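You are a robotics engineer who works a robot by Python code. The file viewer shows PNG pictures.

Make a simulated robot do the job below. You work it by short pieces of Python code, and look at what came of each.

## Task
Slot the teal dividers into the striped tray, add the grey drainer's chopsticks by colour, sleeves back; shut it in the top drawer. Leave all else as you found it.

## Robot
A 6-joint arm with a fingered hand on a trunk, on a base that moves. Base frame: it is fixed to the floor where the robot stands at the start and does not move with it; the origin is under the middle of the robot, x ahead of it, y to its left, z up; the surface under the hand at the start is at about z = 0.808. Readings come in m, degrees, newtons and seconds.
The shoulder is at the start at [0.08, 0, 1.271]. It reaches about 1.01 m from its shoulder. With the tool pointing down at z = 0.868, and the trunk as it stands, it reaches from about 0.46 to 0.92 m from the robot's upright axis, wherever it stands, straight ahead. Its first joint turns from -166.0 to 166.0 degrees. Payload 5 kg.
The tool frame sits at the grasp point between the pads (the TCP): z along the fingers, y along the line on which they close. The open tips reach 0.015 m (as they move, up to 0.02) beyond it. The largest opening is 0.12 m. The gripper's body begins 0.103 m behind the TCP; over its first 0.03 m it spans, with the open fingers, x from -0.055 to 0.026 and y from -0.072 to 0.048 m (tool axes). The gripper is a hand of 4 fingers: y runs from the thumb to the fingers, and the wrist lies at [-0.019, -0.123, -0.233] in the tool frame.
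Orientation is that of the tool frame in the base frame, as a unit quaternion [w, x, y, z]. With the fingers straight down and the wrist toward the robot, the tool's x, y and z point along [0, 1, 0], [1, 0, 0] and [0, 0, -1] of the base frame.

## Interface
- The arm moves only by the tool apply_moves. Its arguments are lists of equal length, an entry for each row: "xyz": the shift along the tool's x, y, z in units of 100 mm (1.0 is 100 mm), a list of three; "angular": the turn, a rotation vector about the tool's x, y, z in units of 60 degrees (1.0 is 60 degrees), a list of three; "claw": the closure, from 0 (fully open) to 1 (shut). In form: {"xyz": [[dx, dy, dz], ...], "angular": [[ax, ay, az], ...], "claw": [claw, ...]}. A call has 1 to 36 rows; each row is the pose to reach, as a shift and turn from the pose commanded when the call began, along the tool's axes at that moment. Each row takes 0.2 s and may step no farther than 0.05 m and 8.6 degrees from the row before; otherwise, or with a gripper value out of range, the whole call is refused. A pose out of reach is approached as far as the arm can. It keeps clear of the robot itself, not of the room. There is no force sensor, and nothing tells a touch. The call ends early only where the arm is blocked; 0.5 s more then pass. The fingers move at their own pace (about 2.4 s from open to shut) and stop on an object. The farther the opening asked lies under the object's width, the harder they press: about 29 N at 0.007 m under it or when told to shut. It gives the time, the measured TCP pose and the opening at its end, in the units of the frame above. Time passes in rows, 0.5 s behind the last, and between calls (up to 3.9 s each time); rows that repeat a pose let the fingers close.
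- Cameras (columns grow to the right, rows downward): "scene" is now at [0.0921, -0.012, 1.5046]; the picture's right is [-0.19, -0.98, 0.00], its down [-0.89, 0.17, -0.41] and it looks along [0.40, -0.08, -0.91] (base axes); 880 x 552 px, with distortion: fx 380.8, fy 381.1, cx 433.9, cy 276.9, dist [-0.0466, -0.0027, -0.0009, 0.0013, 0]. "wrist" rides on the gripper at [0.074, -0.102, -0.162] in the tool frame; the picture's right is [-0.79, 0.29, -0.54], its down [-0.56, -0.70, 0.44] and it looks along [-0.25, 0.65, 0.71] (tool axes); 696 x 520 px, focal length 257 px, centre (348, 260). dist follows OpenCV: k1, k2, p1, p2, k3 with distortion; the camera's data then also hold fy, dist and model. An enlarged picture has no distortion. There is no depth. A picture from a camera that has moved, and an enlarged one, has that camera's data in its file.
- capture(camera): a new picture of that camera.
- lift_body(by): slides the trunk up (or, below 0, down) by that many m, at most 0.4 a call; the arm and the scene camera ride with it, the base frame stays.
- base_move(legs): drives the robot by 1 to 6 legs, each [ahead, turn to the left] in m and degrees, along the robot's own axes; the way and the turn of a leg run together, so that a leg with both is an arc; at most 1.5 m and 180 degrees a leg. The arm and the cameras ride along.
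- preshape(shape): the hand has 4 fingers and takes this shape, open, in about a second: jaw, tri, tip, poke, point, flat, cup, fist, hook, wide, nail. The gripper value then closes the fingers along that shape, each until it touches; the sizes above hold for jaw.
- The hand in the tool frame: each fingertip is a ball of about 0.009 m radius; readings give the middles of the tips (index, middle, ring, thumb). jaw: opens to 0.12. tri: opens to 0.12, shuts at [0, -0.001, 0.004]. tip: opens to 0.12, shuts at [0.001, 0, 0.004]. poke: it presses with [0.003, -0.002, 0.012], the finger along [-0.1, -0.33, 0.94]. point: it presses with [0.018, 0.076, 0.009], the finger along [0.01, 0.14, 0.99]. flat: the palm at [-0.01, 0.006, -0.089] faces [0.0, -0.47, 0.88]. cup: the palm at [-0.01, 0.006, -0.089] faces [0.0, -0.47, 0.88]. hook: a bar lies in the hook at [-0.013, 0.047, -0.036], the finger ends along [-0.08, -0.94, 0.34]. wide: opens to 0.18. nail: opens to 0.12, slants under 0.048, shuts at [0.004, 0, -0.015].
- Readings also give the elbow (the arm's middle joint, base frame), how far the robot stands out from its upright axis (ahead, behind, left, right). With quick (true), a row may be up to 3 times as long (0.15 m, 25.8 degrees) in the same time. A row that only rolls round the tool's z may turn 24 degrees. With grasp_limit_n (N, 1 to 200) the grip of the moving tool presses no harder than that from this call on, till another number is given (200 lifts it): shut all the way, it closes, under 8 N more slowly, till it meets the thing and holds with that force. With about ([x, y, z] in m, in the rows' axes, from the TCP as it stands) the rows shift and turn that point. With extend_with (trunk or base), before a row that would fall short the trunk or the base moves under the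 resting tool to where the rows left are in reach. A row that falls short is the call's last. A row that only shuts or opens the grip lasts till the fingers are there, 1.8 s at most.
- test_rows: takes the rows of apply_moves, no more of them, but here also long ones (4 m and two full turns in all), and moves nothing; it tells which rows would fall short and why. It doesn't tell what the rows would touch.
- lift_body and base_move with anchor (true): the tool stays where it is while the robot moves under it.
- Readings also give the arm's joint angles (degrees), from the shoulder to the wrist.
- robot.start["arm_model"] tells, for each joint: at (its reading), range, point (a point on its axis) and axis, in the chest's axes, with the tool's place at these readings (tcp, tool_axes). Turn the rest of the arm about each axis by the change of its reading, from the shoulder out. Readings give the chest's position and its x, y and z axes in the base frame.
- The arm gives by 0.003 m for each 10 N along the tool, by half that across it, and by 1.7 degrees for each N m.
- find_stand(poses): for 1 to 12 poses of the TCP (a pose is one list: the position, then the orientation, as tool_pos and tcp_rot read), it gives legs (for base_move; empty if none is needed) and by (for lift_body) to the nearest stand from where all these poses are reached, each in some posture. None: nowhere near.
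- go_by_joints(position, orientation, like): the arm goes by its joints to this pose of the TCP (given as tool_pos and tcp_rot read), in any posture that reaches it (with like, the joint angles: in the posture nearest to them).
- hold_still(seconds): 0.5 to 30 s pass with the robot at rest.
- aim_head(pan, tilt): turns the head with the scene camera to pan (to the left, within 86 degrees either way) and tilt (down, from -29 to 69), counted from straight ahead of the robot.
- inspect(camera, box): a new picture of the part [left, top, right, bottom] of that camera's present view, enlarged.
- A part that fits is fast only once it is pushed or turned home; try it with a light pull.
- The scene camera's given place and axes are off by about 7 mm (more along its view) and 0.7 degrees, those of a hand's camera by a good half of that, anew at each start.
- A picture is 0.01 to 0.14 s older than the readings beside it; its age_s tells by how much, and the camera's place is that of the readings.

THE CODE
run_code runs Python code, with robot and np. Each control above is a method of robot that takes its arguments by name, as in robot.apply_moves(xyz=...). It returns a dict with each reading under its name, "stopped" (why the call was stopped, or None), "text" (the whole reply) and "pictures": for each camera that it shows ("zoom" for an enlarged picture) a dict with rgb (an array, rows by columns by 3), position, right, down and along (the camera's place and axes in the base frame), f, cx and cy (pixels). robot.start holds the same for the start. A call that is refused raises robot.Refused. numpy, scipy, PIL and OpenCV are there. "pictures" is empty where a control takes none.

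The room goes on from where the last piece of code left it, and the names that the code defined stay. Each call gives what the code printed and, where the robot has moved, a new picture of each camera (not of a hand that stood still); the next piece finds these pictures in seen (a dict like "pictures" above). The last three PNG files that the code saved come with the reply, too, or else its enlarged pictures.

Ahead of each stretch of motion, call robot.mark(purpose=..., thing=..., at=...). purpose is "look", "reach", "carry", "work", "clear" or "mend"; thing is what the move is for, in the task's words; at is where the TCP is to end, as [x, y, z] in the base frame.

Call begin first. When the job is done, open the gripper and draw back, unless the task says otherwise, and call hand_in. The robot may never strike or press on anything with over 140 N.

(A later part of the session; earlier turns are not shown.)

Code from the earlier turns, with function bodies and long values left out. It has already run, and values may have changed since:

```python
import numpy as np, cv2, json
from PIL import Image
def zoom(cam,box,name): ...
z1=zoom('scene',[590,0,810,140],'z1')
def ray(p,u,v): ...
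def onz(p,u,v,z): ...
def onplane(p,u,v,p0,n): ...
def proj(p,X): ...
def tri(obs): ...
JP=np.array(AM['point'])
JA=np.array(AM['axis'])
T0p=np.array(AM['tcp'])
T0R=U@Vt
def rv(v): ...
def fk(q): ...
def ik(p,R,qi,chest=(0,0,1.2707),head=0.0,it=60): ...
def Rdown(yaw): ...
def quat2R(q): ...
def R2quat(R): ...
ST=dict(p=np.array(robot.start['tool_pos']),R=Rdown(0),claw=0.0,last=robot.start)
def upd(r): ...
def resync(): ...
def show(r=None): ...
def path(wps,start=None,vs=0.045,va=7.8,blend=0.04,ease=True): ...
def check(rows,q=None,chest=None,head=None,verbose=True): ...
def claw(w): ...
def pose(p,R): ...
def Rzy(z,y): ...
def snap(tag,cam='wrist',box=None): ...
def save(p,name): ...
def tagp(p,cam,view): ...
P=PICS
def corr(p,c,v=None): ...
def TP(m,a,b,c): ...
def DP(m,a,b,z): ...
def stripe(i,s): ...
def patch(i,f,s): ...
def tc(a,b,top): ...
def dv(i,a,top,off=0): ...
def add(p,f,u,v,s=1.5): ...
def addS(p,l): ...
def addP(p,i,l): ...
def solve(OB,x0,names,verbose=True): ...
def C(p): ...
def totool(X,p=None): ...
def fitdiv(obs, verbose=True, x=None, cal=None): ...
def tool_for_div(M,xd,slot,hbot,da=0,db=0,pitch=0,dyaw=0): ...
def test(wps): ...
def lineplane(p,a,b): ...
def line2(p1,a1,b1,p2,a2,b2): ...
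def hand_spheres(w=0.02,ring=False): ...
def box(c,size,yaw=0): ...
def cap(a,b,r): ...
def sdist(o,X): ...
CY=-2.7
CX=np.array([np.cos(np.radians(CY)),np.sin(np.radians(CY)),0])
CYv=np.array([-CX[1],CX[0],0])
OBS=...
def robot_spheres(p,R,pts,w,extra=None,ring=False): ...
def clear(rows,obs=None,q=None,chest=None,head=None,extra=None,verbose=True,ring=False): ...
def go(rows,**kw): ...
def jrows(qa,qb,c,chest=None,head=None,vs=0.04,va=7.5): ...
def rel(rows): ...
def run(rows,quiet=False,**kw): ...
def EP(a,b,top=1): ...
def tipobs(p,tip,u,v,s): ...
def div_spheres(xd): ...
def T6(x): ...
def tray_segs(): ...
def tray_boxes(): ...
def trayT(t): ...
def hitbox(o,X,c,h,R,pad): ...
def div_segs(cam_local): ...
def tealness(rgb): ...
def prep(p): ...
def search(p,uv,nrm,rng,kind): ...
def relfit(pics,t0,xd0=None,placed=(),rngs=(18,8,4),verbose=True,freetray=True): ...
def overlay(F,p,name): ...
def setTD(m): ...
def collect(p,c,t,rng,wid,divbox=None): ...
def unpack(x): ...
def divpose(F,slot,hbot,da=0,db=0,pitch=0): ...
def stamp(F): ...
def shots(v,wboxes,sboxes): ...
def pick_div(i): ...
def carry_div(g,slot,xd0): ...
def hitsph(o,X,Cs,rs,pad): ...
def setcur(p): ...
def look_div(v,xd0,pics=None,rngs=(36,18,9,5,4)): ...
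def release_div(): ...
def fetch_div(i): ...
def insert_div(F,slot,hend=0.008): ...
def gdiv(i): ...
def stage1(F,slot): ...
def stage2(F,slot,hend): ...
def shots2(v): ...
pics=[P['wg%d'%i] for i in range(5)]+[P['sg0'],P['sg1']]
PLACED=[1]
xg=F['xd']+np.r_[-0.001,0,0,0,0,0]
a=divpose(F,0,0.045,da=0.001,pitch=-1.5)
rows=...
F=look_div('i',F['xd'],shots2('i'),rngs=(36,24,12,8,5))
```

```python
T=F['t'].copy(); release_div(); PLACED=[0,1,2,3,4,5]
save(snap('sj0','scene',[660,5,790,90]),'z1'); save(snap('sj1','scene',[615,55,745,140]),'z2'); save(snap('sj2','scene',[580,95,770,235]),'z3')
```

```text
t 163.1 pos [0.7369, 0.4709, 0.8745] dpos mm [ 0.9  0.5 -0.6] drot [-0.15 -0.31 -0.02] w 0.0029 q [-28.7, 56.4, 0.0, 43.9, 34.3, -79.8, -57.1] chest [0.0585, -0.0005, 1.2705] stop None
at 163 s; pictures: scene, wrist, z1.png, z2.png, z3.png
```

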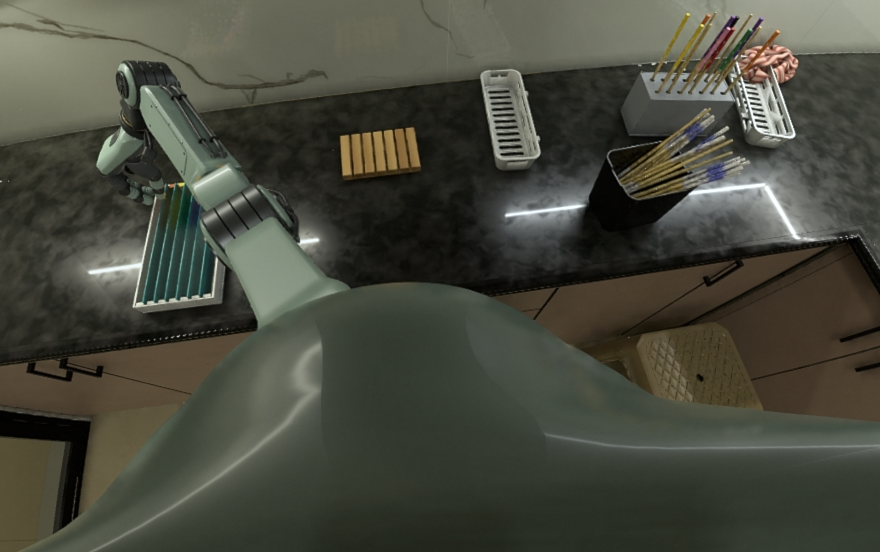

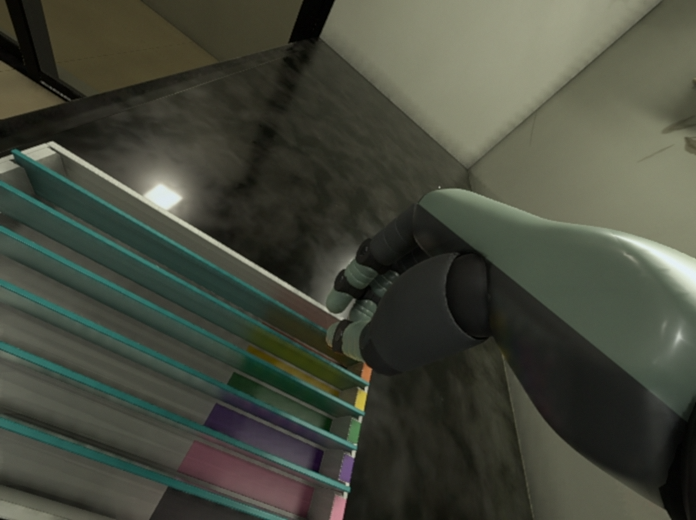

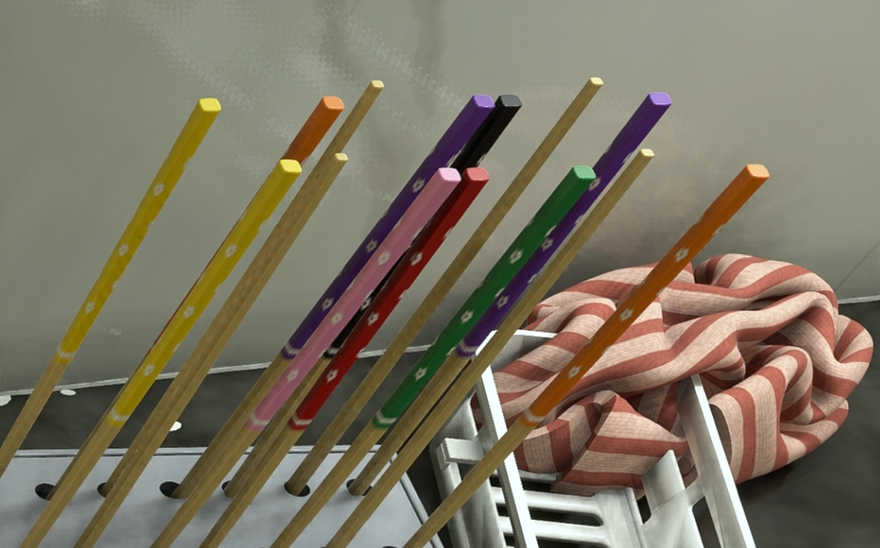

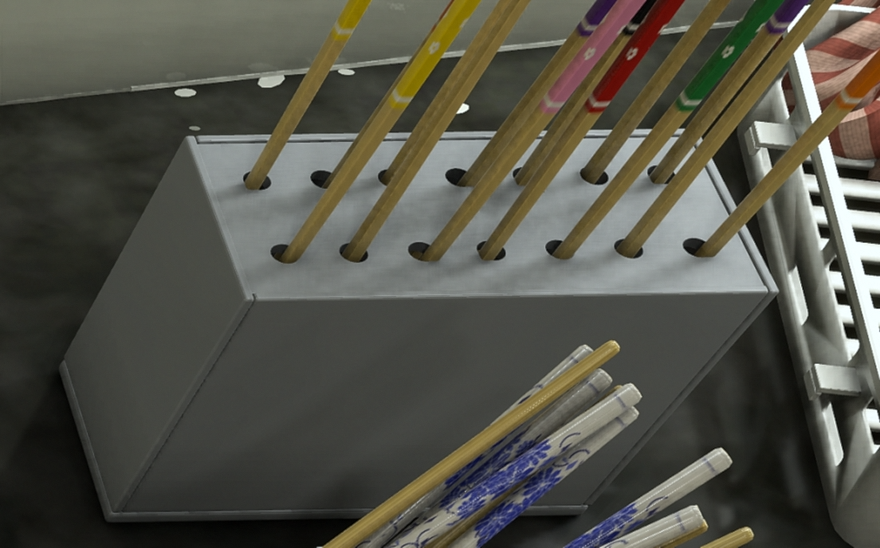

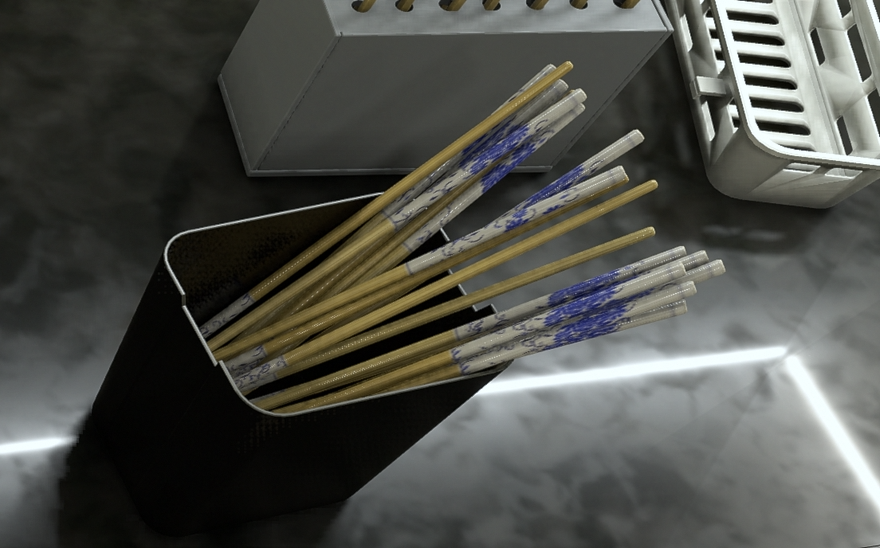

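```python
c1=C(P['sj1']); c0=C(P['sj0']); cz=C(tagp(z1,'scene','s0')); c2=C(P['sj2']); c9=C(P['s9c'])
b0=onz(c1,106,521,0.8088); b1=onz(c1,587,513,0.8088); b2=onz(c1,59,368,0.8088); print('bottom',b0,b1,b2)
for z in (0.915,0.92,0.925): print(z,onz(c1,246,301,z),onz(c1,778,292,z),onz(c1,190,137,z))
ZH=0.9195
hb=[(257,181),(324,179),(391,177),(458,177),(526,176),(594,175),(661,174)]; hf=[(285,254),(353,252),(422,251),(491,250),(560,249),(629,248),(698,247)]
HB=np.array([onz(c1,u,v,ZH) for u,v in hb]); HF=np.array([onz(c1,u,v,ZH) for u,v in hf]); print(HB,HF,np.linalg.norm(np.diff(HF,axis=0),axis=1),np.linalg.norm(HB-HF,axis=1))
tb=[(209,104),(332,102),(377,84),(483,101),(509,101),(596,81),(659,99)]; tf=[(290,165),(341,157),(448,174),(477,173),(584,172),(647,152),(758,170)]
tb0=[(333,33),(407,32),(434,21),(498,32),(514,32),(567,20),(605,30)]; tf0=[(381,69),(412,64),(476,74),(493,74),(557,73),(597,62),(662,72)]
for a,b in zip(tb+tf,tb0+tf0): print(tri([(c0,*a),(cz,*b)])[0],onz(c0,*a,1.065))
save(P['s9c'],'z1')
print('stool',[onz(C(P['s9b']),u,v,0.0) for u,v in [(112,285),(468,510)]],[onz(C(P['s9b']),u,v,0.45) for u,v in [(310,140),(430,395),(560,90),(690,330)]])
```

```text
bottom [ 0.7452 -0.618   0.8088] [ 0.7101 -0.8165  0.8088] [ 0.8317 -0.6336  0.8088]
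0.915 [ 0.747 -0.621  0.915] [ 0.7125 -0.8179  0.915 ] [ 0.835  -0.6382  0.915 ]
0.92 [ 0.742  -0.6159  0.92  ] [ 0.7077 -0.8111  0.92  ] [ 0.8293 -0.6329  0.92  ]
0.925 [ 0.7369 -0.6107  0.925 ] [ 0.703  -0.8043  0.925 ] [ 0.8235 -0.6276  0.925 ]
[[ 0.8017 -0.6482  0.9195]
 [ 0.7977 -0.6738  0.9195]
 [ 0.7938 -0.6994  0.9195]
 [ 0.7887 -0.7245  0.9195]
 [ 0.7841 -0.7503  0.9195]
 [ 0.7796 -0.7761  0.9195]
 [ 0.775  -0.8015  0.9195]] [[ 0.7627 -0.6413  0.9195]
 [ 0.7587 -0.6668  0.9195]
 [ 0.7541 -0.6924  0.9195]
 [ 0.7495 -0.718   0.9195]
 [ 0.745  -0.7436  0.9195]
 [ 0.7404 -0.7693  0.9195]
 [ 0.7358 -0.7949  0.9195]] [0.0258 0.026  0.026  0.026  0.026  0.0261] [0.0397 0.0397 0.0403 0.0397 0.0398 0.0398 0.0398]
[ 0.7942 -0.6374  1.0753] [ 0.8097 -0.6525  1.065 ]
[ 0.7858 -0.6779  1.076 ] [ 0.8023 -0.6953  1.065 ]
[ 0.7861 -0.6917  1.08  ] [ 0.8087 -0.7161  1.065 ]
[ 0.7779 -0.7307  1.0748] [ 0.7924 -0.7475  1.065 ]
[ 0.7776 -0.7412  1.0738] [ 0.7906 -0.7564  1.065 ]
[ 0.7802 -0.7745  1.0751] [ 0.7951 -0.7927  1.065 ]
[ 0.7652 -0.7881  1.0763] [ 0.7813 -0.8086  1.065 ]
[ 0.7611 -0.6513  1.0731] [ 0.7725 -0.6634  1.065 ]
[ 0.76   -0.6686  1.0743] [ 0.7731 -0.6828  1.065 ]
[ 0.7433 -0.6977  1.0751] [ 0.7573 -0.714   1.065 ]
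[ 0.7424 -0.708   1.0747] [ 0.7559 -0.724   1.065 ]
[ 0.7306 -0.7368  1.0785] [ 0.7492 -0.7602  1.065 ]
[ 0.7468 -0.777   1.0709] [ 0.755  -0.7876  1.065 ]
[ 0.7204 -0.7942  1.0784] [ 0.7385 -0.8192  1.065 ]
stool [array([ 0.334 , -0.5531,  0.    ]), array([-0.0346, -0.8961,  0.    ])] [array([ 0.3118, -0.6323,  0.45  ]), array([ 0.0468, -0.642 ,  0.45  ]), array([ 0.3163, -0.9027,  0.45  ]), array([ 0.0576, -0.9039,  0.45  ])]
at 163 s; pictures: z1.png
```

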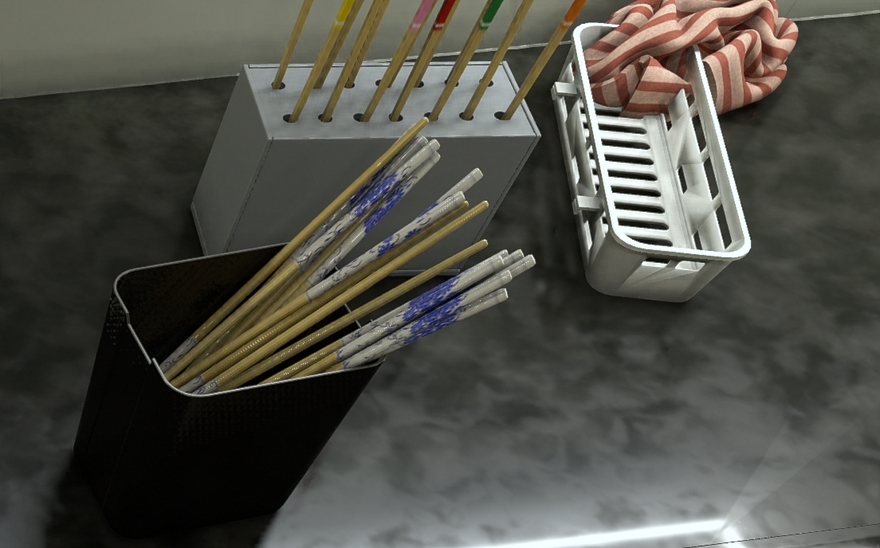

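```python
HT=[tri([(c2,*a),(c9,*b)])[0] for a,b in [((568,66),(425,120)),((581,95),(435,145)),((639,135),(479,174)),((655,185),(485,205)),((652,231),(484,244)),((720,267),(532,261)),((683,308),(504,294))]]
RIM=[tri([(c2,*a),(c9,*b)])[0] for a,b in [((170,240),(119,278)),((262,410),(190,393)),((503,367),(384,360))]]
print(np.array(HT),np.array(RIM))
print('basket',tri([(C(P['s2']),494,164),(C(P['s9']),470,90)]),tri([(C(P['s2']),483,73),(C(P['s9']),460,13)]),tri([(C(P['s2']),541,157),(C(P['s9']),508,79)]))
print('wall',onz(C(P['s2']),450,81,0.8088),onz(C(P['s2']),600,68,0.8088))
ZH=0.917
HB=np.array([onz(c1,u,v,ZH) for u,v in hb]); HF=np.array([onz(c1,u,v,ZH) for u,v in hf])
TOPS=np.array([onz(c0,*a,1.074) for a in tb+tf]); HOLES=np.vstack([HB,HF]); print(((TOPS-HOLES)*1e3).round(0))
```

```text
[[ 0.6096 -0.6242  1.0105]
 [ 0.5978 -0.6305  1.0021]
 [ 0.5709 -0.6488  0.9988]
 [ 0.5354 -0.6319  1.0049]
 [ 0.5198 -0.6324  0.9911]
 [ 0.4865 -0.6391  1.0022]
 [ 0.4743 -0.6215  0.9925]] [[ 0.6038 -0.4498  0.9346]
 [ 0.4946 -0.4567  0.9329]
 [ 0.4932 -0.5824  0.9374]]
basket (array([ 0.7397, -0.2749,  0.7887]), [0.0019889441772700414, 0.0019889441772701624]) (array([ 0.9713, -0.2973,  0.8577]), [0.0006640332778584635, 0.0006640332778585765]) (array([ 0.6878, -0.3573,  0.8514]), [0.0002561217641204957, 0.00025612176412045766])
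wall [ 1.0185 -0.2241  0.8088] [ 0.9968 -0.6407  0.8088]
[[ -8.  11. 157.]
 [-12.  -5. 157.]
 [ -1.   1. 157.]
 [-12.  -5. 157.]
 [ -9.  12. 157.]
 [ -0.   3. 157.]
 [ -9.  13. 157.]
 [ -5.  -6. 157.]
 [ -1.   1. 157.]
 [-12.  -4. 157.]
 [ -9.  12. 157.]
 [-10.   2. 157.]
 [ -0.   1. 157.]
 [-12.  -4. 157.]]
at 163 s; pictures: none, as the robot has not moved
```

```python
OBS.pop('hsticks',None)
OBS['holder']=box((0.549,-0.517,0.873),(0.122,0.142,0.128),-3)
OBS['hsticks']=box((0.542,-0.585,0.972),(0.15,0.12,0.082),-3)
OBS['basket']=box((0.83,-0.322,0.834),(0.30,0.105,0.052),-3)
dyaw=np.degrees(np.arctan2(*(HB-HF).mean(0)[[1,0]])); dcen=HOLES.mean(0); print(dyaw,dcen)
OBS['drainer']=box((dcen[0],dcen[1],0.863),(0.09,0.202,0.108),dyaw)
OBS['basket2']=box((0.76,-0.93,0.845),(0.32,0.12,0.075),-3)
OBS['wall']=box(np.array([1.029,0,1.3])+CX*0.1,(0.2,3,1.2),CY)
def Rpick(phi,axis=(0,0,1)):
    x=-np.array(axis,float); x/=np.linalg.norm(x); z=np.array([np.cos(np.radians(phi)),np.sin(np.radians(phi)),0]); z-=x*(z@x); z/=np.linalg.norm(z)
    return np.stack([x,np.cross(z,x),z],1)
QP=np.array([25,50,0,60,-70,-50,0.])
def evalstand(ch,head,phi,verbose=False):
    out=[];q=None
    for k in (0,6,7,13):
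        a=TOPS[k]-HOLES[k]; a/=np.linalg.norm(a); R=Rpick(phi,a); g=TOPS[k]-a*0.07
        if q is None:
            best=None
            for qi in ([10,50,0,60,-70,-50,0],[10,50,0,60,-70,-50,120],[10,50,0,60,-70,-50,-120],[10,50,0,60,-40,-50,-60]):
                qq,e,_=ik(g,R,qi,ch,head)
                if e<1e-3 and qq[5]<0: best=qq;break
            q=best if best is not None else QP
        e,b,qs=clear([(g-R[:,2]*0.04,R,0.85),(g,R,0.85),(g+a*0.125,R,0.85)],obs={k_:v for k_,v in OBS.items() if k_ in('holder','hsticks','drainer','wall')},q=q,chest=ch,head=head,verbose=verbose)
        out.append((e,min(v[0] for v in b.values()),qs[:,3].min(),np.abs(qs[:,5]).min()))
    o=np.array(out); return o[:,0].max().round(4),o[:,1].min(),o[:,2].min().round(0),o[:,3].min().round(0)
for by,head in [(-0.10,0),(-0.15,0),(-0.20,0),(-0.15,-30),(-0.20,-30)]:
    for cz in (1.27,1.33,1.39):
        print(by,head,cz,[evalstand(np.array([0.07,by,cz]),head,phi) for phi in (-95,-105)])
```

```text
-9.790952662117782 [ 0.7717 -0.7245  0.917 ]
-0.1 0 1.27 [(np.float64(0.0), np.float64(-0.0461), np.float64(29.0), np.float64(16.0)), (np.float64(0.8988), np.float64(-0.0274), np.float64(6.0), np.float64(8.0))]
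-0.1 0 1.33 [(np.float64(0.025), np.float64(-0.0415), np.float64(23.0), np.float64(15.0)), (np.float64(0.8447), np.float64(-0.0187), np.float64(2.0), np.float64(9.0))]
-0.1 0 1.39 [(np.float64(0.6368), np.float64(-0.0411), np.float64(3.0), np.float64(1.0)), (np.float64(0.9025), np.float64(-0.0124), np.float64(2.0), np.float64(4.0))]
-0.15 0 1.27 [(np.float64(0.0), np.float64(-0.0505), np.float64(49.0), np.float64(20.0)), (np.float64(0.0), np.float64(-0.0322), np.float64(34.0), np.float64(32.0))]
-0.15 0 1.33 [(np.float64(0.0), np.float64(-0.0432), np.float64(33.0), np.float64(18.0)), (np.float64(0.0131), np.float64(-0.0275), np.float64(14.0), np.float64(31.0))]
-0.15 0 1.39 [(np.float64(0.0204), np.float64(-0.0415), np.float64(15.0), np.float64(20.0)), (np.float64(0.0487), np.float64(-0.0175), np.float64(22.0), np.float64(32.0))]
-0.2 0 1.27 [(np.float64(0.0), np.float64(-0.0536), np.float64(60.0), np.float64(24.0)), (np.float64(0.0), np.float64(-0.0358), np.float64(49.0), np.float64(37.0))]
-0.2 0 1.33 [(np.float64(0.0), np.float64(-0.0467), np.float64(49.0), np.float64(22.0)), (np.float64(0.0), np.float64(-0.0322), np.float64(34.0), np.float64(35.0))]
-0.2 0 1.39 [(np.float64(0.0), np.float64(-0.0415), np.float64(30.0), np.float64(21.0)), (np.float64(0.0179), np.float64(-0.0257), np.float64(3.0), np.float64(35.0))]
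-0.15 -30 1.27 [(np.float64(0.0), np.float64(-0.0522), np.float64(55.0), np.float64(24.0)), (np.float64(0.0), np.float64(-0.035), np.float64(42.0), np.float64(36.0))]
-0.15 -30 1.33 [(np.float64(0.0), np.float64(-0.0452), np.float64(43.0), np.float64(22.0)), (np.float64(0.0), np.float64(-0.0308), np.float64(18.0), np.float64(34.0))]
-0.15 -30 1.39 [(np.float64(0.8231), np.float64(-0.0415), np.float64(6.0), np.float64(8.0)), (np.float64(0.036), np.float64(-0.0231), np.float64(28.0), np.float64(36.0))]
-0.2 -30 1.27 [(np.float64(0.0), np.float64(-0.0548), np.float64(64.0), np.float64(28.0)), (np.float64(0.0), np.float64(-0.0382), np.float64(53.0), np.float64(40.0))]
-0.2 -30 1.33 [(np.float64(0.0), np.float64(-0.048), np.float64(54.0), np.float64(26.0)), (np.float64(0.0), np.float64(-0.0349), np.float64(41.0), np.float64(39.0))]
-0.2 -30 1.39 [(np.float64(0.0), np.float64(-0.0415), np.float64(38.0), np.float64(25.0)), (np.float64(0.007), np.float64(-0.0285), np.float64(7.0), np.float64(38.0))]
at 163 s; pictures: none, as the robot has not moved
```

```python
OBS.pop('hsticks',None)
for i,t_ in enumerate(HT): OBS['hs%d'%i]=cap(t_,(0.35*t_[0]+0.65*0.555,-0.465,0.815),0.008)
def robot_spheres(p,R,pts,w,extra=None,ring=False):
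    H=hand_spheres(w,ring)
    if extra is not None: H=np.vstack([H,extra])
    X=(R@H[:,:3].T).T+p; r=H[:,3]
    sh,el,wr=pts[1],pts[2],pts[4]
    A=[el+(wr-el)*s for s in np.linspace(0,1,11)]+[el+(sh-el)*s for s in np.linspace(0.12,0.7,5)]
    return np.vstack([X,A]),np.r_[r,[0.065,0.06,0.055]+[0.047]*8+[0.055]*5],len(H)
def ik_best(p,R,ch,head):
    """closed search over wrist branches; keeps the branch with joint 6 negative"""
    Rc=rv([0,0,np.radians(head)]); w=Rc.T@(p+R@np.array([-0.0196,-0.1229,-0.233])-ch); a1=-np.degrees(np.arctan2(w[1],w[0]-0.08))
    for q5 in (-70,0,70,-120,120):
        for q7 in (0,100,-100):
            qq,e,_=ik(p,R,[a1,50,0,55,q5,-50,q7],ch,head,it=40)
            if e<1e-3 and qq[5]<0 and qq[3]>12: return qq
    return None
def evalstand(ch,head,phi,dep,verbose=False,ks=(0,3,6,7,10,13)):
    out=[];q=None
    for k in ks:
        a=TOPS[k]-HOLES[k]; a/=np.linalg.norm(a); R=Rpick(phi,a); g=TOPS[k]-a*dep
        if q is None: q=ik_best(g,R,ch,head)
        if q is None: return None
        e,b,qs=clear([(g-R[:,2]*0.04,R,0.85),(g,R,0.85),(g+a*0.125,R,0.85)],obs={k_:v for k_,v in OBS.items() if k_ in('holder','drainer','wall') or k_[:2]=='hs'},q=q,chest=ch,head=head,verbose=verbose)
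        w=min(b,key=lambda n:b[n][0]); out.append((e,b[w][0],qs[:,3].min(),np.abs(qs[:,5]).min(),(k,w,b[w][2])))
    w=min(out,key=lambda o:o[1]); return round(max(o[0] for o in out),3),w[1],w[4],round(min(o[2] for o in out))
for by,head in [(-0.15,0),(-0.20,0),(-0.20,-30)]:
    for cz in (1.27,1.33,1.38):
        for phi in (-100,-110):
            print(by,head,cz,phi,[evalstand(np.array([0.07,by,cz]),head,phi,dep) for dep in (0.045,0.065)])
```

```text
-0.15 0 1.27 -100 [(np.float64(0.0), 0.0223, (6, 'drainer', 34), 49), (np.float64(0.0), 0.0162, (10, 'holder', 'arm8'), 44)]
-0.15 0 1.27 -110 [(np.float64(0.0), -0.0018, (6, 'drainer', 34), 30), (np.float64(0.0), -0.0092, (6, 'drainer', 34), 18)]
-0.15 0 1.33 -100 [(np.float64(0.0), 0.0223, (6, 'drainer', 34), 35), (np.float64(0.0), 0.0187, (6, 'drainer', 34), 25)]
-0.15 0 1.33 -110 [(np.float64(0.014), -0.0018, (6, 'drainer', 34), 17), (np.float64(1.241), -0.0092, (6, 'drainer', 34), 2)]
-0.15 0 1.38 -100 [(np.float64(1.314), 0.0223, (6, 'drainer', 34), 2), (np.float64(0.023), 0.0187, (6, 'drainer', 34), 13)]
-0.15 0 1.38 -110 [(np.float64(0.043), -0.0018, (6, 'drainer', 34), 16), None]
-0.2 0 1.27 -100 [(np.float64(0.0), 0.0179, (13, 'holder', 'arm4'), 60), (np.float64(0.0), 0.0087, (13, 'holder', 'arm4'), 56)]
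-0.2 0 1.27 -110 [(np.float64(0.0), -0.0018, (6, 'drainer', 34), 47), (np.float64(0.0), -0.0092, (6, 'drainer', 34), 42)]
-0.2 0 1.33 -100 [(np.float64(0.0), 0.0223, (6, 'drainer', 34), 50), (np.float64(0.0), 0.0187, (6, 'drainer', 34), 45)]
-0.2 0 1.33 -110 [(np.float64(0.0), -0.0018, (6, 'drainer', 34), 32), (np.float64(0.0), -0.0092, (6, 'drainer', 34), 19)]
-0.2 0 1.38 -100 [(np.float64(0.0), 0.0223, (6, 'drainer', 34), 37), (np.float64(0.0), 0.0187, (6, 'drainer', 34), 27)]
-0.2 0 1.38 -110 [(np.float64(0.014), -0.0018, (6, 'drainer', 34), 2), (np.float64(0.024), -0.0092, (6, 'drainer', 34), 2)]
-0.2 -30 1.27 -100 [(np.float64(0.0), 0.0125, (13, 'holder', 'arm4'), 64), (np.float64(0.0), 0.0038, (6, 'holder', 'arm5'), 60)]
-0.2 -30 1.27 -110 [(np.float64(0.0), -0.0018, (6, 'drainer', 34), 51), (np.float64(0.0), -0.0092, (6, 'drainer', 34), 47)]
-0.2 -30 1.33 -100 [(np.float64(0.0), 0.0223, (6, 'drainer', 34), 54), (np.float64(0.0), 0.0187, (6, 'drainer', 34), 50)]
-0.2 -30 1.33 -110 [(np.float64(0.0), -0.0018, (6, 'drainer', 34), 38), (np.float64(0.0), -0.0092, (6, 'drainer', 34), 31)]
-0.2 -30 1.38 -100 [(np.float64(0.0), 0.0223, (6, 'drainer', 34), 43), (np.float64(0.0), 0.0187, (6, 'drainer', 34), 36)]
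-0.2 -30 1.38 -110 [(np.float64(0.002), -0.0018, (6, 'drainer', 34), 10), (np.float64(0.015), -0.0092, (6, 'drainer', 34), 2)]
at 163 s; pictures: none, as the robot has not moved
```

```python
save(P['wd1'],'z1'); save(P['wd2'],'z2'); save(P['sd1'],'z3')
```

```text
at 163 s; pictures: z1.png, z2.png, z3.png
```

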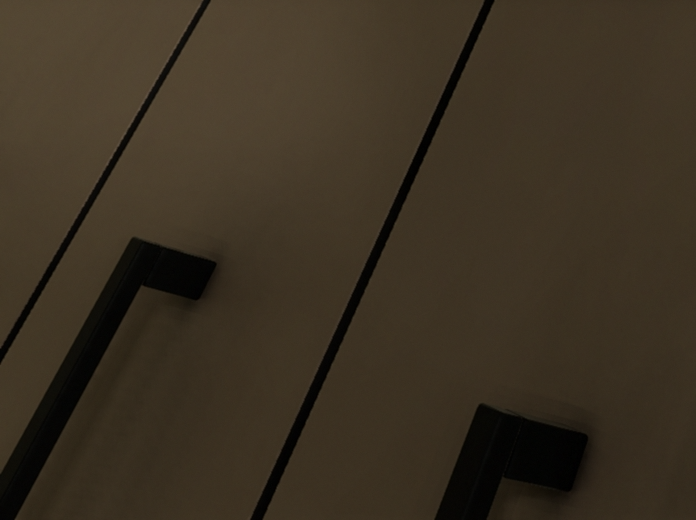

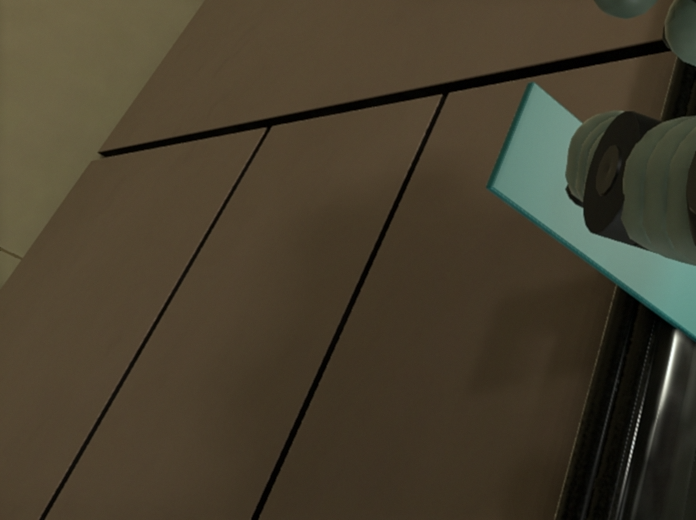

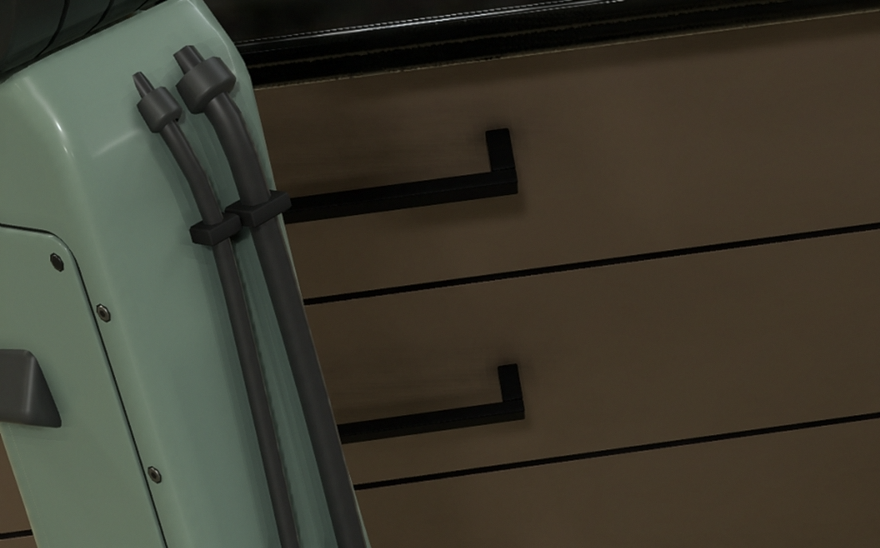

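```python
X1,e=tri([(C(P['wd2']),446,93),(C(P['se0']),316,521),(C(P['w9a']),512,99),(C(P['sAa']),305,524)]); print('left seam, under top drawer',X1,e)
nrm=CX
def onface(p,u,v,off=0): return onplane(p,u,v,X1-CX*off,CX)
print('right seam',onface(C(P['s9a']),725,255),'2nd',onface(C(P['s9a']),682,381),onface(C(P['wd2']),268,127))
print('counter underside',onface(C(P['s9a']),780,111),onface(C(P['wd2']),665,45))
print('post base L top',onface(C(P['wd1']),588,434),onface(C(P['wd1']),571,491),'R',onface(C(P['sd1']),485,130),onface(C(P['sd1']),509,128),'sCa',onface(C(P['sCa']),637,391),onface(C(P['sCa']),651,390))
for off in (0.03,0.035,0.04): print(off,'front low corner',onface(C(P['sd1']),517,193,off),onface(C(P['wd1']),481,404,off),onface(C(P['sCa']),641,432,off))
SL=0.262
def stick_spheres(xs,n=14):
    # stick along tool x; its upper end (in the drainer) at tool x=xs
    return np.array([[x,0,0.0045,0.004] for x in np.linspace(xs,xs+SL,n)])
ch=np.array([0.07,-0.18,1.30])
OBS['tray']=box((0.60,0.17,0.828),(0.29,0.16,0.041),-3)
for k,inv,lane in [(0,0,2),(13,0,1),(6,0,0),(8,1,0),(5,1,6),(12,1,0)]:
    a=TOPS[k]-HOLES[k]; a/=np.linalg.norm(a); R=Rpick(-99,a); g=TOPS[k]-a*0.06; q=ik_best(g+a*0.125,R,ch,0)
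    pp=np.array([0.60+(0.07 if not inv else -0.07),0.17+(3-lane)*0.022,0.88]); Rp=Rdown(87 if not inv else -93)
    rows=path([(g+a*0.13+[0,0.12,0],None,None),(pp+[0,-0.05,0.05],Rp,None),(pp,Rp,None)],start=(g+a*0.125,R,1.0))
    print(k,inv,q.round(0),end=' '); clear(rows,q=q,chest=ch,head=0,extra=stick_spheres(-0.06))
```

```text
left seam, under top drawer [0.4359 0.2702 0.607 ] [0.0016133988657859686, 0.0013582911452568824, 0.002051831520256886, 0.0016757943110223051]
right seam [ 0.4075 -0.3339  0.614 ] 2nd [ 0.4074 -0.3347  0.4218] [0.4359 0.2703 0.4102]
counter underside [ 0.4073 -0.337   0.7748] [0.4362 0.2746 0.7627]
post base L top [0.4249 0.0353 0.7189] [0.4244 0.0262 0.7196] R [ 0.4191 -0.087   0.7269] [ 0.4186 -0.0967  0.7262] sCa [0.4246 0.0302 0.725 ] [0.4242 0.0215 0.7241]
0.03 front low corner [ 0.3887 -0.0943  0.725 ] [0.3949 0.0368 0.7181] [0.3947 0.0316 0.7244]
0.035 front low corner [ 0.3838 -0.0935  0.7329] [0.3899 0.0375 0.7248] [0.3896 0.0312 0.7323]
0.04 front low corner [ 0.3788 -0.0926  0.7407] [0.385  0.0383 0.7314] [0.3846 0.0307 0.7402]
0 0 [ 20.  38.   0.  82. -67. -47. -36.] n 23 ikerr 0.006 limit margin 0.0 qend [-25.  36.   0.  82.  32. -97. -52.] maxstep 7.3 {'tray': (0.017, 22, 0), 'basket': (0.0323, 8, 49), 'drainer': (0.0173, 0, 49)}
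13 0 [ 38.  42.   0.  78. -42. -37. -50.] n 26 ikerr 0.0275 limit margin 0.0 qend [-27.  37.   0.  79.  32. -95. -51.] maxstep 7.3 {'tray': (0.017, 25, 0), 'drainer': (0.0168, 0, 49), 'hs0': (0.0285, 0, 34), 'hs1': (0.0437, 0, 34)}
6 0 [ 34.  44.   0.  69. -61. -32. -35.] n 26 ikerr 0.0131 limit margin 0.0 qend [-29.  38.   0.  76.  31. -93. -51.] maxstep 8.3 {'tray': (0.017, 25, 0), 'basket': (0.0342, 9, 49), 'drainer': (0.0085, 4, 49)}
8 1 [ 25.  37.   0.  88. -54. -49. -48.] n 25 ikerr 0.2695 limit margin 0.0 qend [ -57.   47.    0.   64.  -28. -115.  132.] maxstep 14.9 {'tray': (0.017, 24, 0), 'basket': (0.0367, 9, 49), 'drainer': (0.0165, 0, 49)}
5 1 [ 32.  46.   0.  68. -55. -37. -42.] n 24 ikerr 0.2725 limit margin 0.0 qend [ -51.   33.    0.   94.  -45. -115.  109.] maxstep 14.0 {'tray': (0.017, 23, 0), 'stand': (0.0474, 23, 49), 'basket': (0.0329, 10, 49), 'drainer': (0.0155, 3, 49)}
12 1 [ 34.  41.   0.  79. -47. -40. -51.] n 27 ikerr 0.2721 limit margin 0.0 qend [ -57.   47.    0.   64.  -28. -115.  132.] maxstep 14.7 {'tray': (0.017, 26, 0), 'basket': (0.0335, 11, 49), 'drainer': (0.0165, 0, 49)}
at 163 s; pictures: none, as the robot has not moved
```

```python
def Rplace(inv,roll,pitch,yaw=-3):
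    """stick along tool x; roll>0 leans the wrist toward -y; pitch>0 lowers the free end (tool +x)"""
    R=Rdown(90+yaw if not inv else -90+yaw); a=np.array([np.cos(np.radians(yaw)),np.sin(np.radians(yaw)),0]); b=np.array([-a[1],a[0],0])
    return rv(b*np.radians(pitch if inv else -pitch))@rv(a*np.radians(roll))@R
print((Rplace(1,25,8)@[-0.0196,-0.1229,-0.233]).round(3),(Rplace(1,25,8)[:,0]).round(2),(Rplace(0,0,8)[:,0]).round(2))
for cz in (1.30,1.34):
  ch=np.array([0.07,-0.19,cz])
  for tx,ty in [(0.62,0.19),(0.585,0.1),(0.58,0.0),(0.58,-0.1)]:
    o=[]
    for inv,roll in [(0,0),(1,15),(1,25),(1,35)]:
        r_=[]
        for lane in (0,6):
            pp=np.array([tx+(0.07 if not inv else -0.07),ty+(3-lane)*0.022,0.865])
            q,e,_=ik(pp,Rplace(inv,roll,9),[-25,36,0,82,32,-97,-52] if not inv else [-45,40,0,75,-20,-100,120],ch,0,it=150); r_.append((round(q[5]) if e<1e-3 else 'x'))
        o.append((inv,roll,r_))
    print(cz,tx,ty,o)
```

```text
[0.018 0.012 0.263] [ 0.99 -0.05 -0.14] [-0.99  0.05 -0.14]
1.3 0.62 0.19 [(0, 0, [-84, -94]), (1, 15, ['x', 'x']), (1, 25, ['x', 'x']), (1, 35, ['x', 'x'])]
1.3 0.585 0.1 [(0, 0, [-93, -103]), (1, 15, ['x', 'x']), (1, 25, ['x', 'x']), (1, 35, ['x', 'x'])]
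1.3 0.58 0.0 [(0, 0, [-101, -109]), (1, 15, ['x', 'x']), (1, 25, ['x', 'x']), (1, 35, ['x', 'x'])]
1.3 0.58 -0.1 [(0, 0, [-107, -115]), (1, 15, ['x', 'x']), (1, 25, ['x', 'x']), (1, 35, ['x', 'x'])]
1.34 0.62 0.19 [(0, 0, [-79, -89]), (1, 15, ['x', 'x']), (1, 25, ['x', 'x']), (1, 35, ['x', 'x'])]
1.34 0.585 0.1 [(0, 0, [-88, -98]), (1, 15, ['x', 'x']), (1, 25, ['x', 'x']), (1, 35, ['x', 'x'])]
1.34 0.58 0.0 [(0, 0, [-96, -104]), (1, 15, ['x', 'x']), (1, 25, ['x', 'x']), (1, 35, ['x', 'x'])]
1.34 0.58 -0.1 [(0, 0, [-102, -111]), (1, 15, ['x', 'x']), (1, 25, ['x', 'x']), (1, 35, ['x', 'x'])]
at 163 s; pictures: none, as the robot has not moved
```

```python
L1=np.linalg.norm(JP[3]-JP[1]); L2=np.linalg.norm(JP[5]-JP[3]); A7=T0R.T@JA[6]/np.linalg.norm(JA[6]); WT=T0R.T@(JP[5]-T0p)
def quick(p,R,ch,head=0):
    Rc=rv([0,0,np.radians(head)]); sh=np.array(ch)+Rc@np.array([0.08,0,0]); w=p+R@WT; d=w-sh; D=np.linalg.norm(d)
    if D>L1+L2: return D,999
    u=d/D; up=np.array([0,0,1.])-u*u[2]; up/=np.linalg.norm(up); a=(L1**2-L2**2+D*D)/(2*D); el=sh+u*a-up*np.sqrt(L1**2-a*a)
    return D,np.degrees(np.arccos(((w-el)/L2)@(R@A7)))
print(quick(ST['mp'],ST['mR'],ST['chest']),ST['q'])
res_=[]
for cz in (1.33,1.36):
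  ch=np.array([0.07,-0.195,cz])
  for tx in np.arange(0.58,0.76,0.02):
    for ty in np.arange(-0.1,0.3,0.03):
      for yaw in (-3,7,17,27,37):
        a=np.array([np.cos(np.radians(yaw)),np.sin(np.radians(yaw)),0]); b=np.array([-a[1],a[0],0])
        cor=np.array([[tx,ty,0.817]])+np.array([a*s*0.145+b*t*0.08 for s in np.linspace(-1,1,9) for t in (-1,0,1)])
        if sdist(OBS['stand'],cor).min()<0.015 or ((cor-[0.417,0,0])@CX).min()<0.01 or sdist(OBS['basket'],cor).min()<0.02: continue
        sc=[];ch_=[]
        for inv in (0,1):
            bs=(-99,0)
            for roll in ((0,-10,10) if not inv else (0,10,20,25)):
                m_=99
                for lane in (0,6):
                    pp=np.array([tx,ty,0.865])+a*(0.07 if not inv else -0.05)+b*(3-lane)*0.022
                    D,q6=quick(pp,Rplace(inv,roll,7,yaw),ch); m_=min(m_,115-q6,(0.735-D)*400)
                if m_>bs[0]: bs=(m_,roll)
            sc.append(bs)
        res_.append((round(min(sc[0][0],sc[1][0]),1),cz,round(tx,2),round(ty,2),yaw,sc[0][1],sc[1][1]))
res_.sort(reverse=True); print(res_[:12]); print([r for r in res_ if r[4]==-3][:5]); print([r for r in res_ if r[1]==1.33][:5])
for cz in (1.40,1.45,1.48):
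    print(cz,[[tuple(np.round(quick(np.array([0.62-0.05,0.17+(3-lane)*0.022,0.865]),Rplace(1,roll,7),[0.07,-0.195,cz]),2)) for lane in (0,6)] for roll in (10,20,30)])
```

```text
(np.float64(0.7220735194375343), np.float64(74.41844636510694)) [-28.7  56.4   0.   43.9  34.3 -79.8 -57.1]
[(np.float64(2.6), 1.36, np.float64(0.66), np.float64(0.17), 27, -10, 25), (np.float64(2.1), 1.36, np.float64(0.64), np.float64(0.2), 27, -10, 0), (np.float64(1.5), 1.36, np.float64(0.64), np.float64(0.17), 37, -10, 0), (np.float64(1.4), 1.36, np.float64(0.62), np.float64(0.2), 37, -10, 25), (np.float64(1.3), 1.36, np.float64(0.62), np.float64(0.23), 27, -10, 25), (np.float64(1.2), 1.33, np.float64(0.68), np.float64(0.17), 27, -10, 0), (np.float64(0.8), 1.33, np.float64(0.66), np.float64(0.2), 27, -10, 0), (np.float64(0.5), 1.36, np.float64(0.64), np.float64(0.23), 17, 0, 25), (np.float64(0.5), 1.36, np.float64(0.64), np.float64(0.17), 27, -10, 25), (np.float64(0.4), 1.36, np.float64(0.66), np.float64(0.23), 7, 10, 25), (np.float64(0.4), 1.36, np.float64(0.66), np.float64(0.2), 17, 0, 25), (np.float64(0.4), 1.36, np.float64(0.64), np.float64(0.26), 7, 10, 25)]
[(np.float64(-1.2), 1.36, np.float64(0.68), np.float64(0.2), -3, 10, 25), (np.float64(-1.2), 1.36, np.float64(0.66), np.float64(0.23), -3, 10, 25), (np.float64(-1.9), 1.36, np.float64(0.7), np.float64(0.2), -3, 10, 25), (np.float64(-2.2), 1.36, np.float64(0.6), np.float64(0.29), -3, 10, 25), (np.float64(-2.5), 1.36, np.float64(0.64), np.float64(0.26), -3, 10, 25)]
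[(np.float64(1.2), 1.33, np.float64(0.68), np.float64(0.17), 27, -10, 0), (np.float64(0.8), 1.33, np.float64(0.66), np.float64(0.2), 27, -10, 0), (np.float64(-0.2), 1.33, np.float64(0.62), np.float64(0.23), 37, -10, 0), (np.float64(-0.3), 1.33, np.float64(0.64), np.float64(0.23), 27, -10, 0), (np.float64(-0.3), 1.33, np.float64(0.64), np.float64(0.2), 37, -10, 0)]
1.4 [[(np.float64(0.73), np.float64(107.83)), (np.float64(0.64), np.float64(121.0))], [(np.float64(0.69), np.float64(108.98)), (np.float64(0.61), np.float64(118.66))], [(np.float64(0.66), np.float64(106.86)), (np.float64(0.59), np.float64(115.19))]]
1.45 [[(np.float64(0.75), np.float64(93.11)), (np.float64(0.67), np.float64(113.33))], [(np.float64(0.71), np.float64(100.17)), (np.float64(0.64), np.float64(111.0))], [(np.float64(0.68), np.float64(98.82)), (np.float64(0.61), np.float64(107.44))]]
1.48 [[(np.float64(0.76), np.float64(999.0)), (np.float64(0.68), np.float64(108.34))], [(np.float64(0.73), np.float64(93.81)), (np.float64(0.65), np.float64(106.15))], [(np.float64(0.7), np.float64(93.49)), (np.float64(0.63), np.float64(102.61))]]
at 163 s; pictures: none, as the robot has not moved
```

```python
_u=(JP[5]-JP[3])/L2; _a5=JA[4]/np.linalg.norm(JA[4]); OFF=np.arccos(_u@_a5)
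def quick(p,R,ch,head=0):
    Rc=rv([0,0,np.radians(head)]); sh=np.array(ch)+Rc@np.array([0.08,0,0]); w=p+R@WT; d=w-sh; D=np.linalg.norm(d)
    if D>L1+L2: return D,999
    u=d/D; up=np.array([0,0,1.])-u*u[2]; up/=np.linalg.norm(up); a=(L1**2-L2**2+D*D)/(2*D); el=sh+u*a-up*np.sqrt(L1**2-a*a)
    f=rv(np.cross(u,up)*OFF)@((w-el)/L2)
    return D,np.degrees(np.arccos(f@(R@A7)))
print(quick(ST['mp'],ST['mR'],ST['chest']),ST['q'])
a=CX;b=CYv
for tx,ty in [(0.58,-0.05),(0.58,0.05),(0.585,0.12),(0.62,0.185),(0.65,0.185)]:
    print(tx,ty,'normal',[tuple(np.round(quick(np.array([tx,ty,0.865])+a*0.07+b*(3-lane)*0.022,Rplace(0,0,9),[0.07,-0.195,1.32]),2).tolist()) for lane in (0,6)])
    for cz in (1.48,1.52,1.55):
        print('   inv',cz,[(roll,[tuple(np.round(quick(np.array([tx,ty,0.865])-a*0.055+b*(3-lane)*0.022,Rplace(1,roll,8),[0.07,-0.195,cz]),2).tolist()) for lane in (0,6)]) for roll in (0,10,20)])
```

```text
(np.float64(0.7220735194375343), np.float64(79.77892160020821)) [-28.7  56.4   0.   43.9  34.3 -79.8 -57.1]
0.58 -0.05 normal [(0.54, 101.34), (0.52, 110.08)]
   inv 1.48 [(0, [(0.65, 123.34), (0.58, 121.36)]), (10, [(0.61, 121.25), (0.56, 119.47)]), (20, [(0.59, 118.19), (0.54, 117.23)])]
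   inv 1.52 [(0, [(0.67, 116.9), (0.61, 115.64)]), (10, [(0.64, 114.84), (0.59, 113.38)]), (20, [(0.61, 111.68), (0.57, 110.82)])]
   inv 1.55 [(0, [(0.69, 111.59), (0.63, 111.13)]), (10, [(0.66, 109.75), (0.61, 108.68)]), (20, [(0.63, 106.62), (0.59, 105.93)])]
0.58 0.05 normal [(0.56, 94.49), (0.53, 103.75)]
   inv 1.48 [(0, [(0.7, 118.96), (0.63, 123.97)]), (10, [(0.67, 118.2), (0.6, 121.71)]), (20, [(0.64, 115.58), (0.57, 118.65)])]
   inv 1.52 [(0, [(0.73, 110.63), (0.65, 117.78)]), (10, [(0.69, 111.12), (0.62, 115.41)]), (20, [(0.66, 108.82), (0.6, 112.17)])]
   inv 1.55 [(0, [(0.74, 101.89), (0.67, 112.78)]), (10, [(0.71, 105.14), (0.64, 110.47)]), (20, [(0.68, 103.4), (0.62, 107.18)])]
0.585 0.12 normal [(0.59, 89.08), (0.54, 98.83)]
   inv 1.48 [(0, [(0.75, 102.74), (0.67, 122.61)]), (10, [(0.71, 111.56), (0.63, 120.74)]), (20, [(0.68, 110.78), (0.6, 117.68)])]
   inv 1.52 [(0, [(0.77, 999.0), (0.69, 115.78)]), (10, [(0.73, 102.18), (0.66, 114.16)]), (20, [(0.7, 103.34), (0.63, 111.11)])]
   inv 1.55 [(0, [(0.79, 999.0), (0.71, 109.96)]), (10, [(0.75, 999.0), (0.67, 108.87)]), (20, [(0.72, 96.9), (0.65, 105.97)])]
0.62 0.185 normal [(0.65, 81.25), (0.59, 92.42)]
   inv 1.48 [(0, [(0.81, 999.0), (0.72, 113.76)]), (10, [(0.78, 999.0), (0.69, 114.51)]), (20, [(0.74, 96.15), (0.66, 112.72)])]
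   inv 1.52 [(0, [(0.83, 999.0), (0.75, 102.3)]), (10, [(0.8, 999.0), (0.71, 106.84)]), (20, [(0.76, 999.0), (0.68, 105.72)])]
   inv 1.55 [(0, [(0.85, 999.0), (0.76, 999.0)]), (10, [(0.81, 999.0), (0.73, 99.86)]), (20, [(0.78, 999.0), (0.7, 99.94)])]
0.65 0.185 normal [(0.67, 78.56), (0.62, 90.42)]
   inv 1.48 [(0, [(0.83, 999.0), (0.74, 107.06)]), (10, [(0.79, 999.0), (0.71, 110.64)]), (20, [(0.76, 999.0), (0.68, 109.79)])]
   inv 1.52 [(0, [(0.85, 999.0), (0.76, 999.0)]), (10, [(0.81, 999.0), (0.73, 101.87)]), (20, [(0.78, 999.0), (0.7, 102.41)])]
   inv 1.55 [(0, [(0.87, 999.0), (0.78, 999.0)]), (10, [(0.83, 999.0), (0.75, 91.71)]), (20, [(0.79, 999.0), (0.72, 96.03)])]
at 163 s; pictures: none, as the robot has not moved
```

```python
Image.fromarray(np.clip((P['wA']['rgb'][30:260,460:696].astype(float))*2.2,0,255).astype(np.uint8)).resize((708,690),Image.LANCZOS).save('z1.png')
Image.fromarray(np.clip((P['w8']['rgb'][240:520,0:160].astype(float))*2.2,0,255).astype(np.uint8)).resize((400,700),Image.LANCZOS).save('z2.png')
for z in (0.03,0.12,0.2,0.28):
    print(z,[(onz(C(P['wA']),u,v,z)-P['wA']['chest'])[:2].round(3).tolist() for u,v in [(484,195),(505,150),(560,103),(665,60)]],[(onz(C(P['w8']),u,v,z)-P['w8']['chest'])[:2].round(3).tolist() for u,v in [(0,254),(82,289),(114,339),(106,415),(15,520)]])
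```

```text
0.03 [[0.177, 0.232], [0.262, 0.101], [0.271, -0.052], [0.195, -0.218]] [[-0.162, 0.318], [0.028, 0.32], [0.176, 0.236], [0.278, 0.077], [0.26, -0.116]]
0.12 [[0.225, 0.204], [0.301, 0.086], [0.309, -0.051], [0.242, -0.2]] [[-0.112, 0.296], [0.06, 0.298], [0.195, 0.221], [0.287, 0.078], [0.27, -0.097]]
0.2 [[0.268, 0.179], [0.336, 0.073], [0.343, -0.05], [0.283, -0.184]] [[-0.068, 0.276], [0.089, 0.278], [0.211, 0.208], [0.295, 0.078], [0.28, -0.081]]
0.28 [[0.311, 0.154], [0.371, 0.06], [0.377, -0.049], [0.324, -0.168]] [[-0.023, 0.257], [0.117, 0.258], [0.227, 0.196], [0.302, 0.078], [0.289, -0.064]]
at 163 s; pictures: z1.png, z2.png
```

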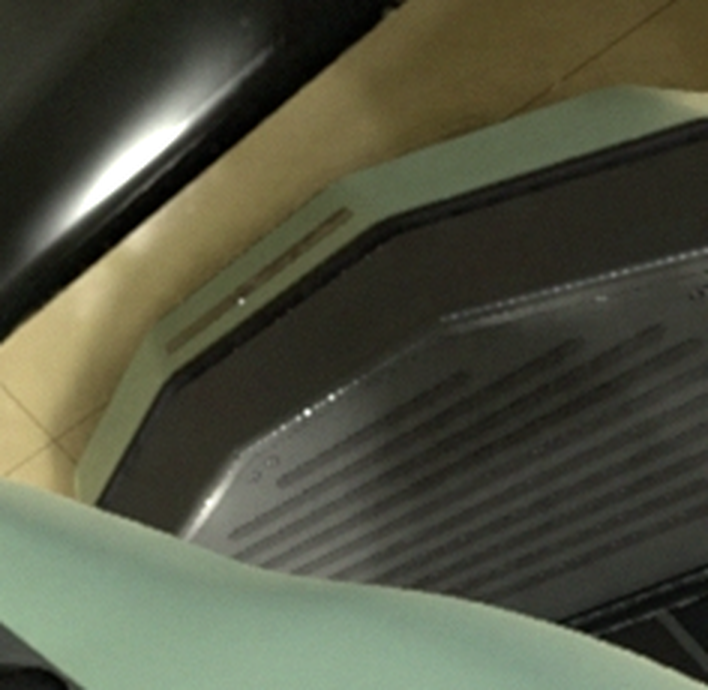

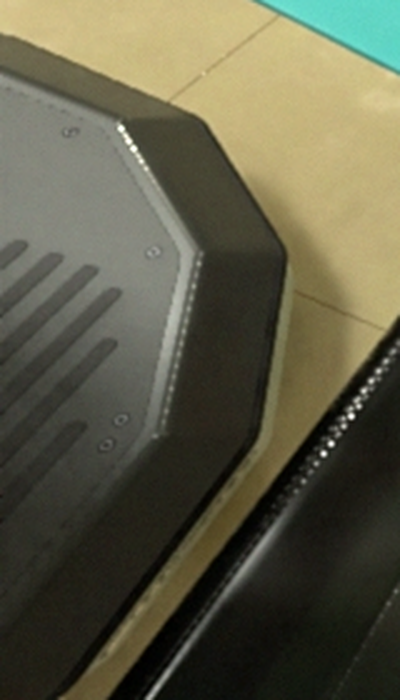

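```python
def TPt(a,b,c,t=None):
    t=T if t is None else t; c_,R_=trayT(t); return c_+R_@np.array([a,b,c])
T=np.array([0.6398,0.4185,np.radians(-3.39)])
OBS['tray']=box((T[0],T[1],0.828),(0.29,0.16,0.041),np.degrees(T[2]))
RT=Rdown(90+np.degrees(T[2])); hov=TPt(-0.004,0,0.07)
robot.mark(purpose='reach',thing='striped tray',at=TPt(-0.004,0,0.005).tolist())
go(path([(hov+[0,0,0.005],RT,claw(0.05))]))
r=robot.preshape(shape='wide'); upd(r); ST['claw']=0.0; print(r['fingertips'],r['gripper_width'])
save(snap('sk0','scene',[90,130,280,320]),'z1')
```

```text
n 5 ikerr 0.0 limit margin 17.2 qend [-30.  38.   0.  84.  30. -98. -46.] maxstep 12.9 {'tray': (0.0131, 0, 18)}
t 164.5 pos [0.6364, 0.4189, 0.8828] dpos mm [ 0.6  0.2 -1.1] drot [ 0.22 -0.24 -0.28] w 0.048 q [-30.3, 37.4, 0.0, 84.3, 30.3, -97.6, -45.7] chest [0.0588, -0.0005, 1.2705] stop None
[[0.0083, 0.0966, -0.0171], [-0.0134, 0.0966, -0.0177], [-0.0361, 0.0904, -0.0182], [-0.0006, -0.0988, -0.0181]] 0.1781
at 165 s; pictures: scene, wrist, z1.png
```

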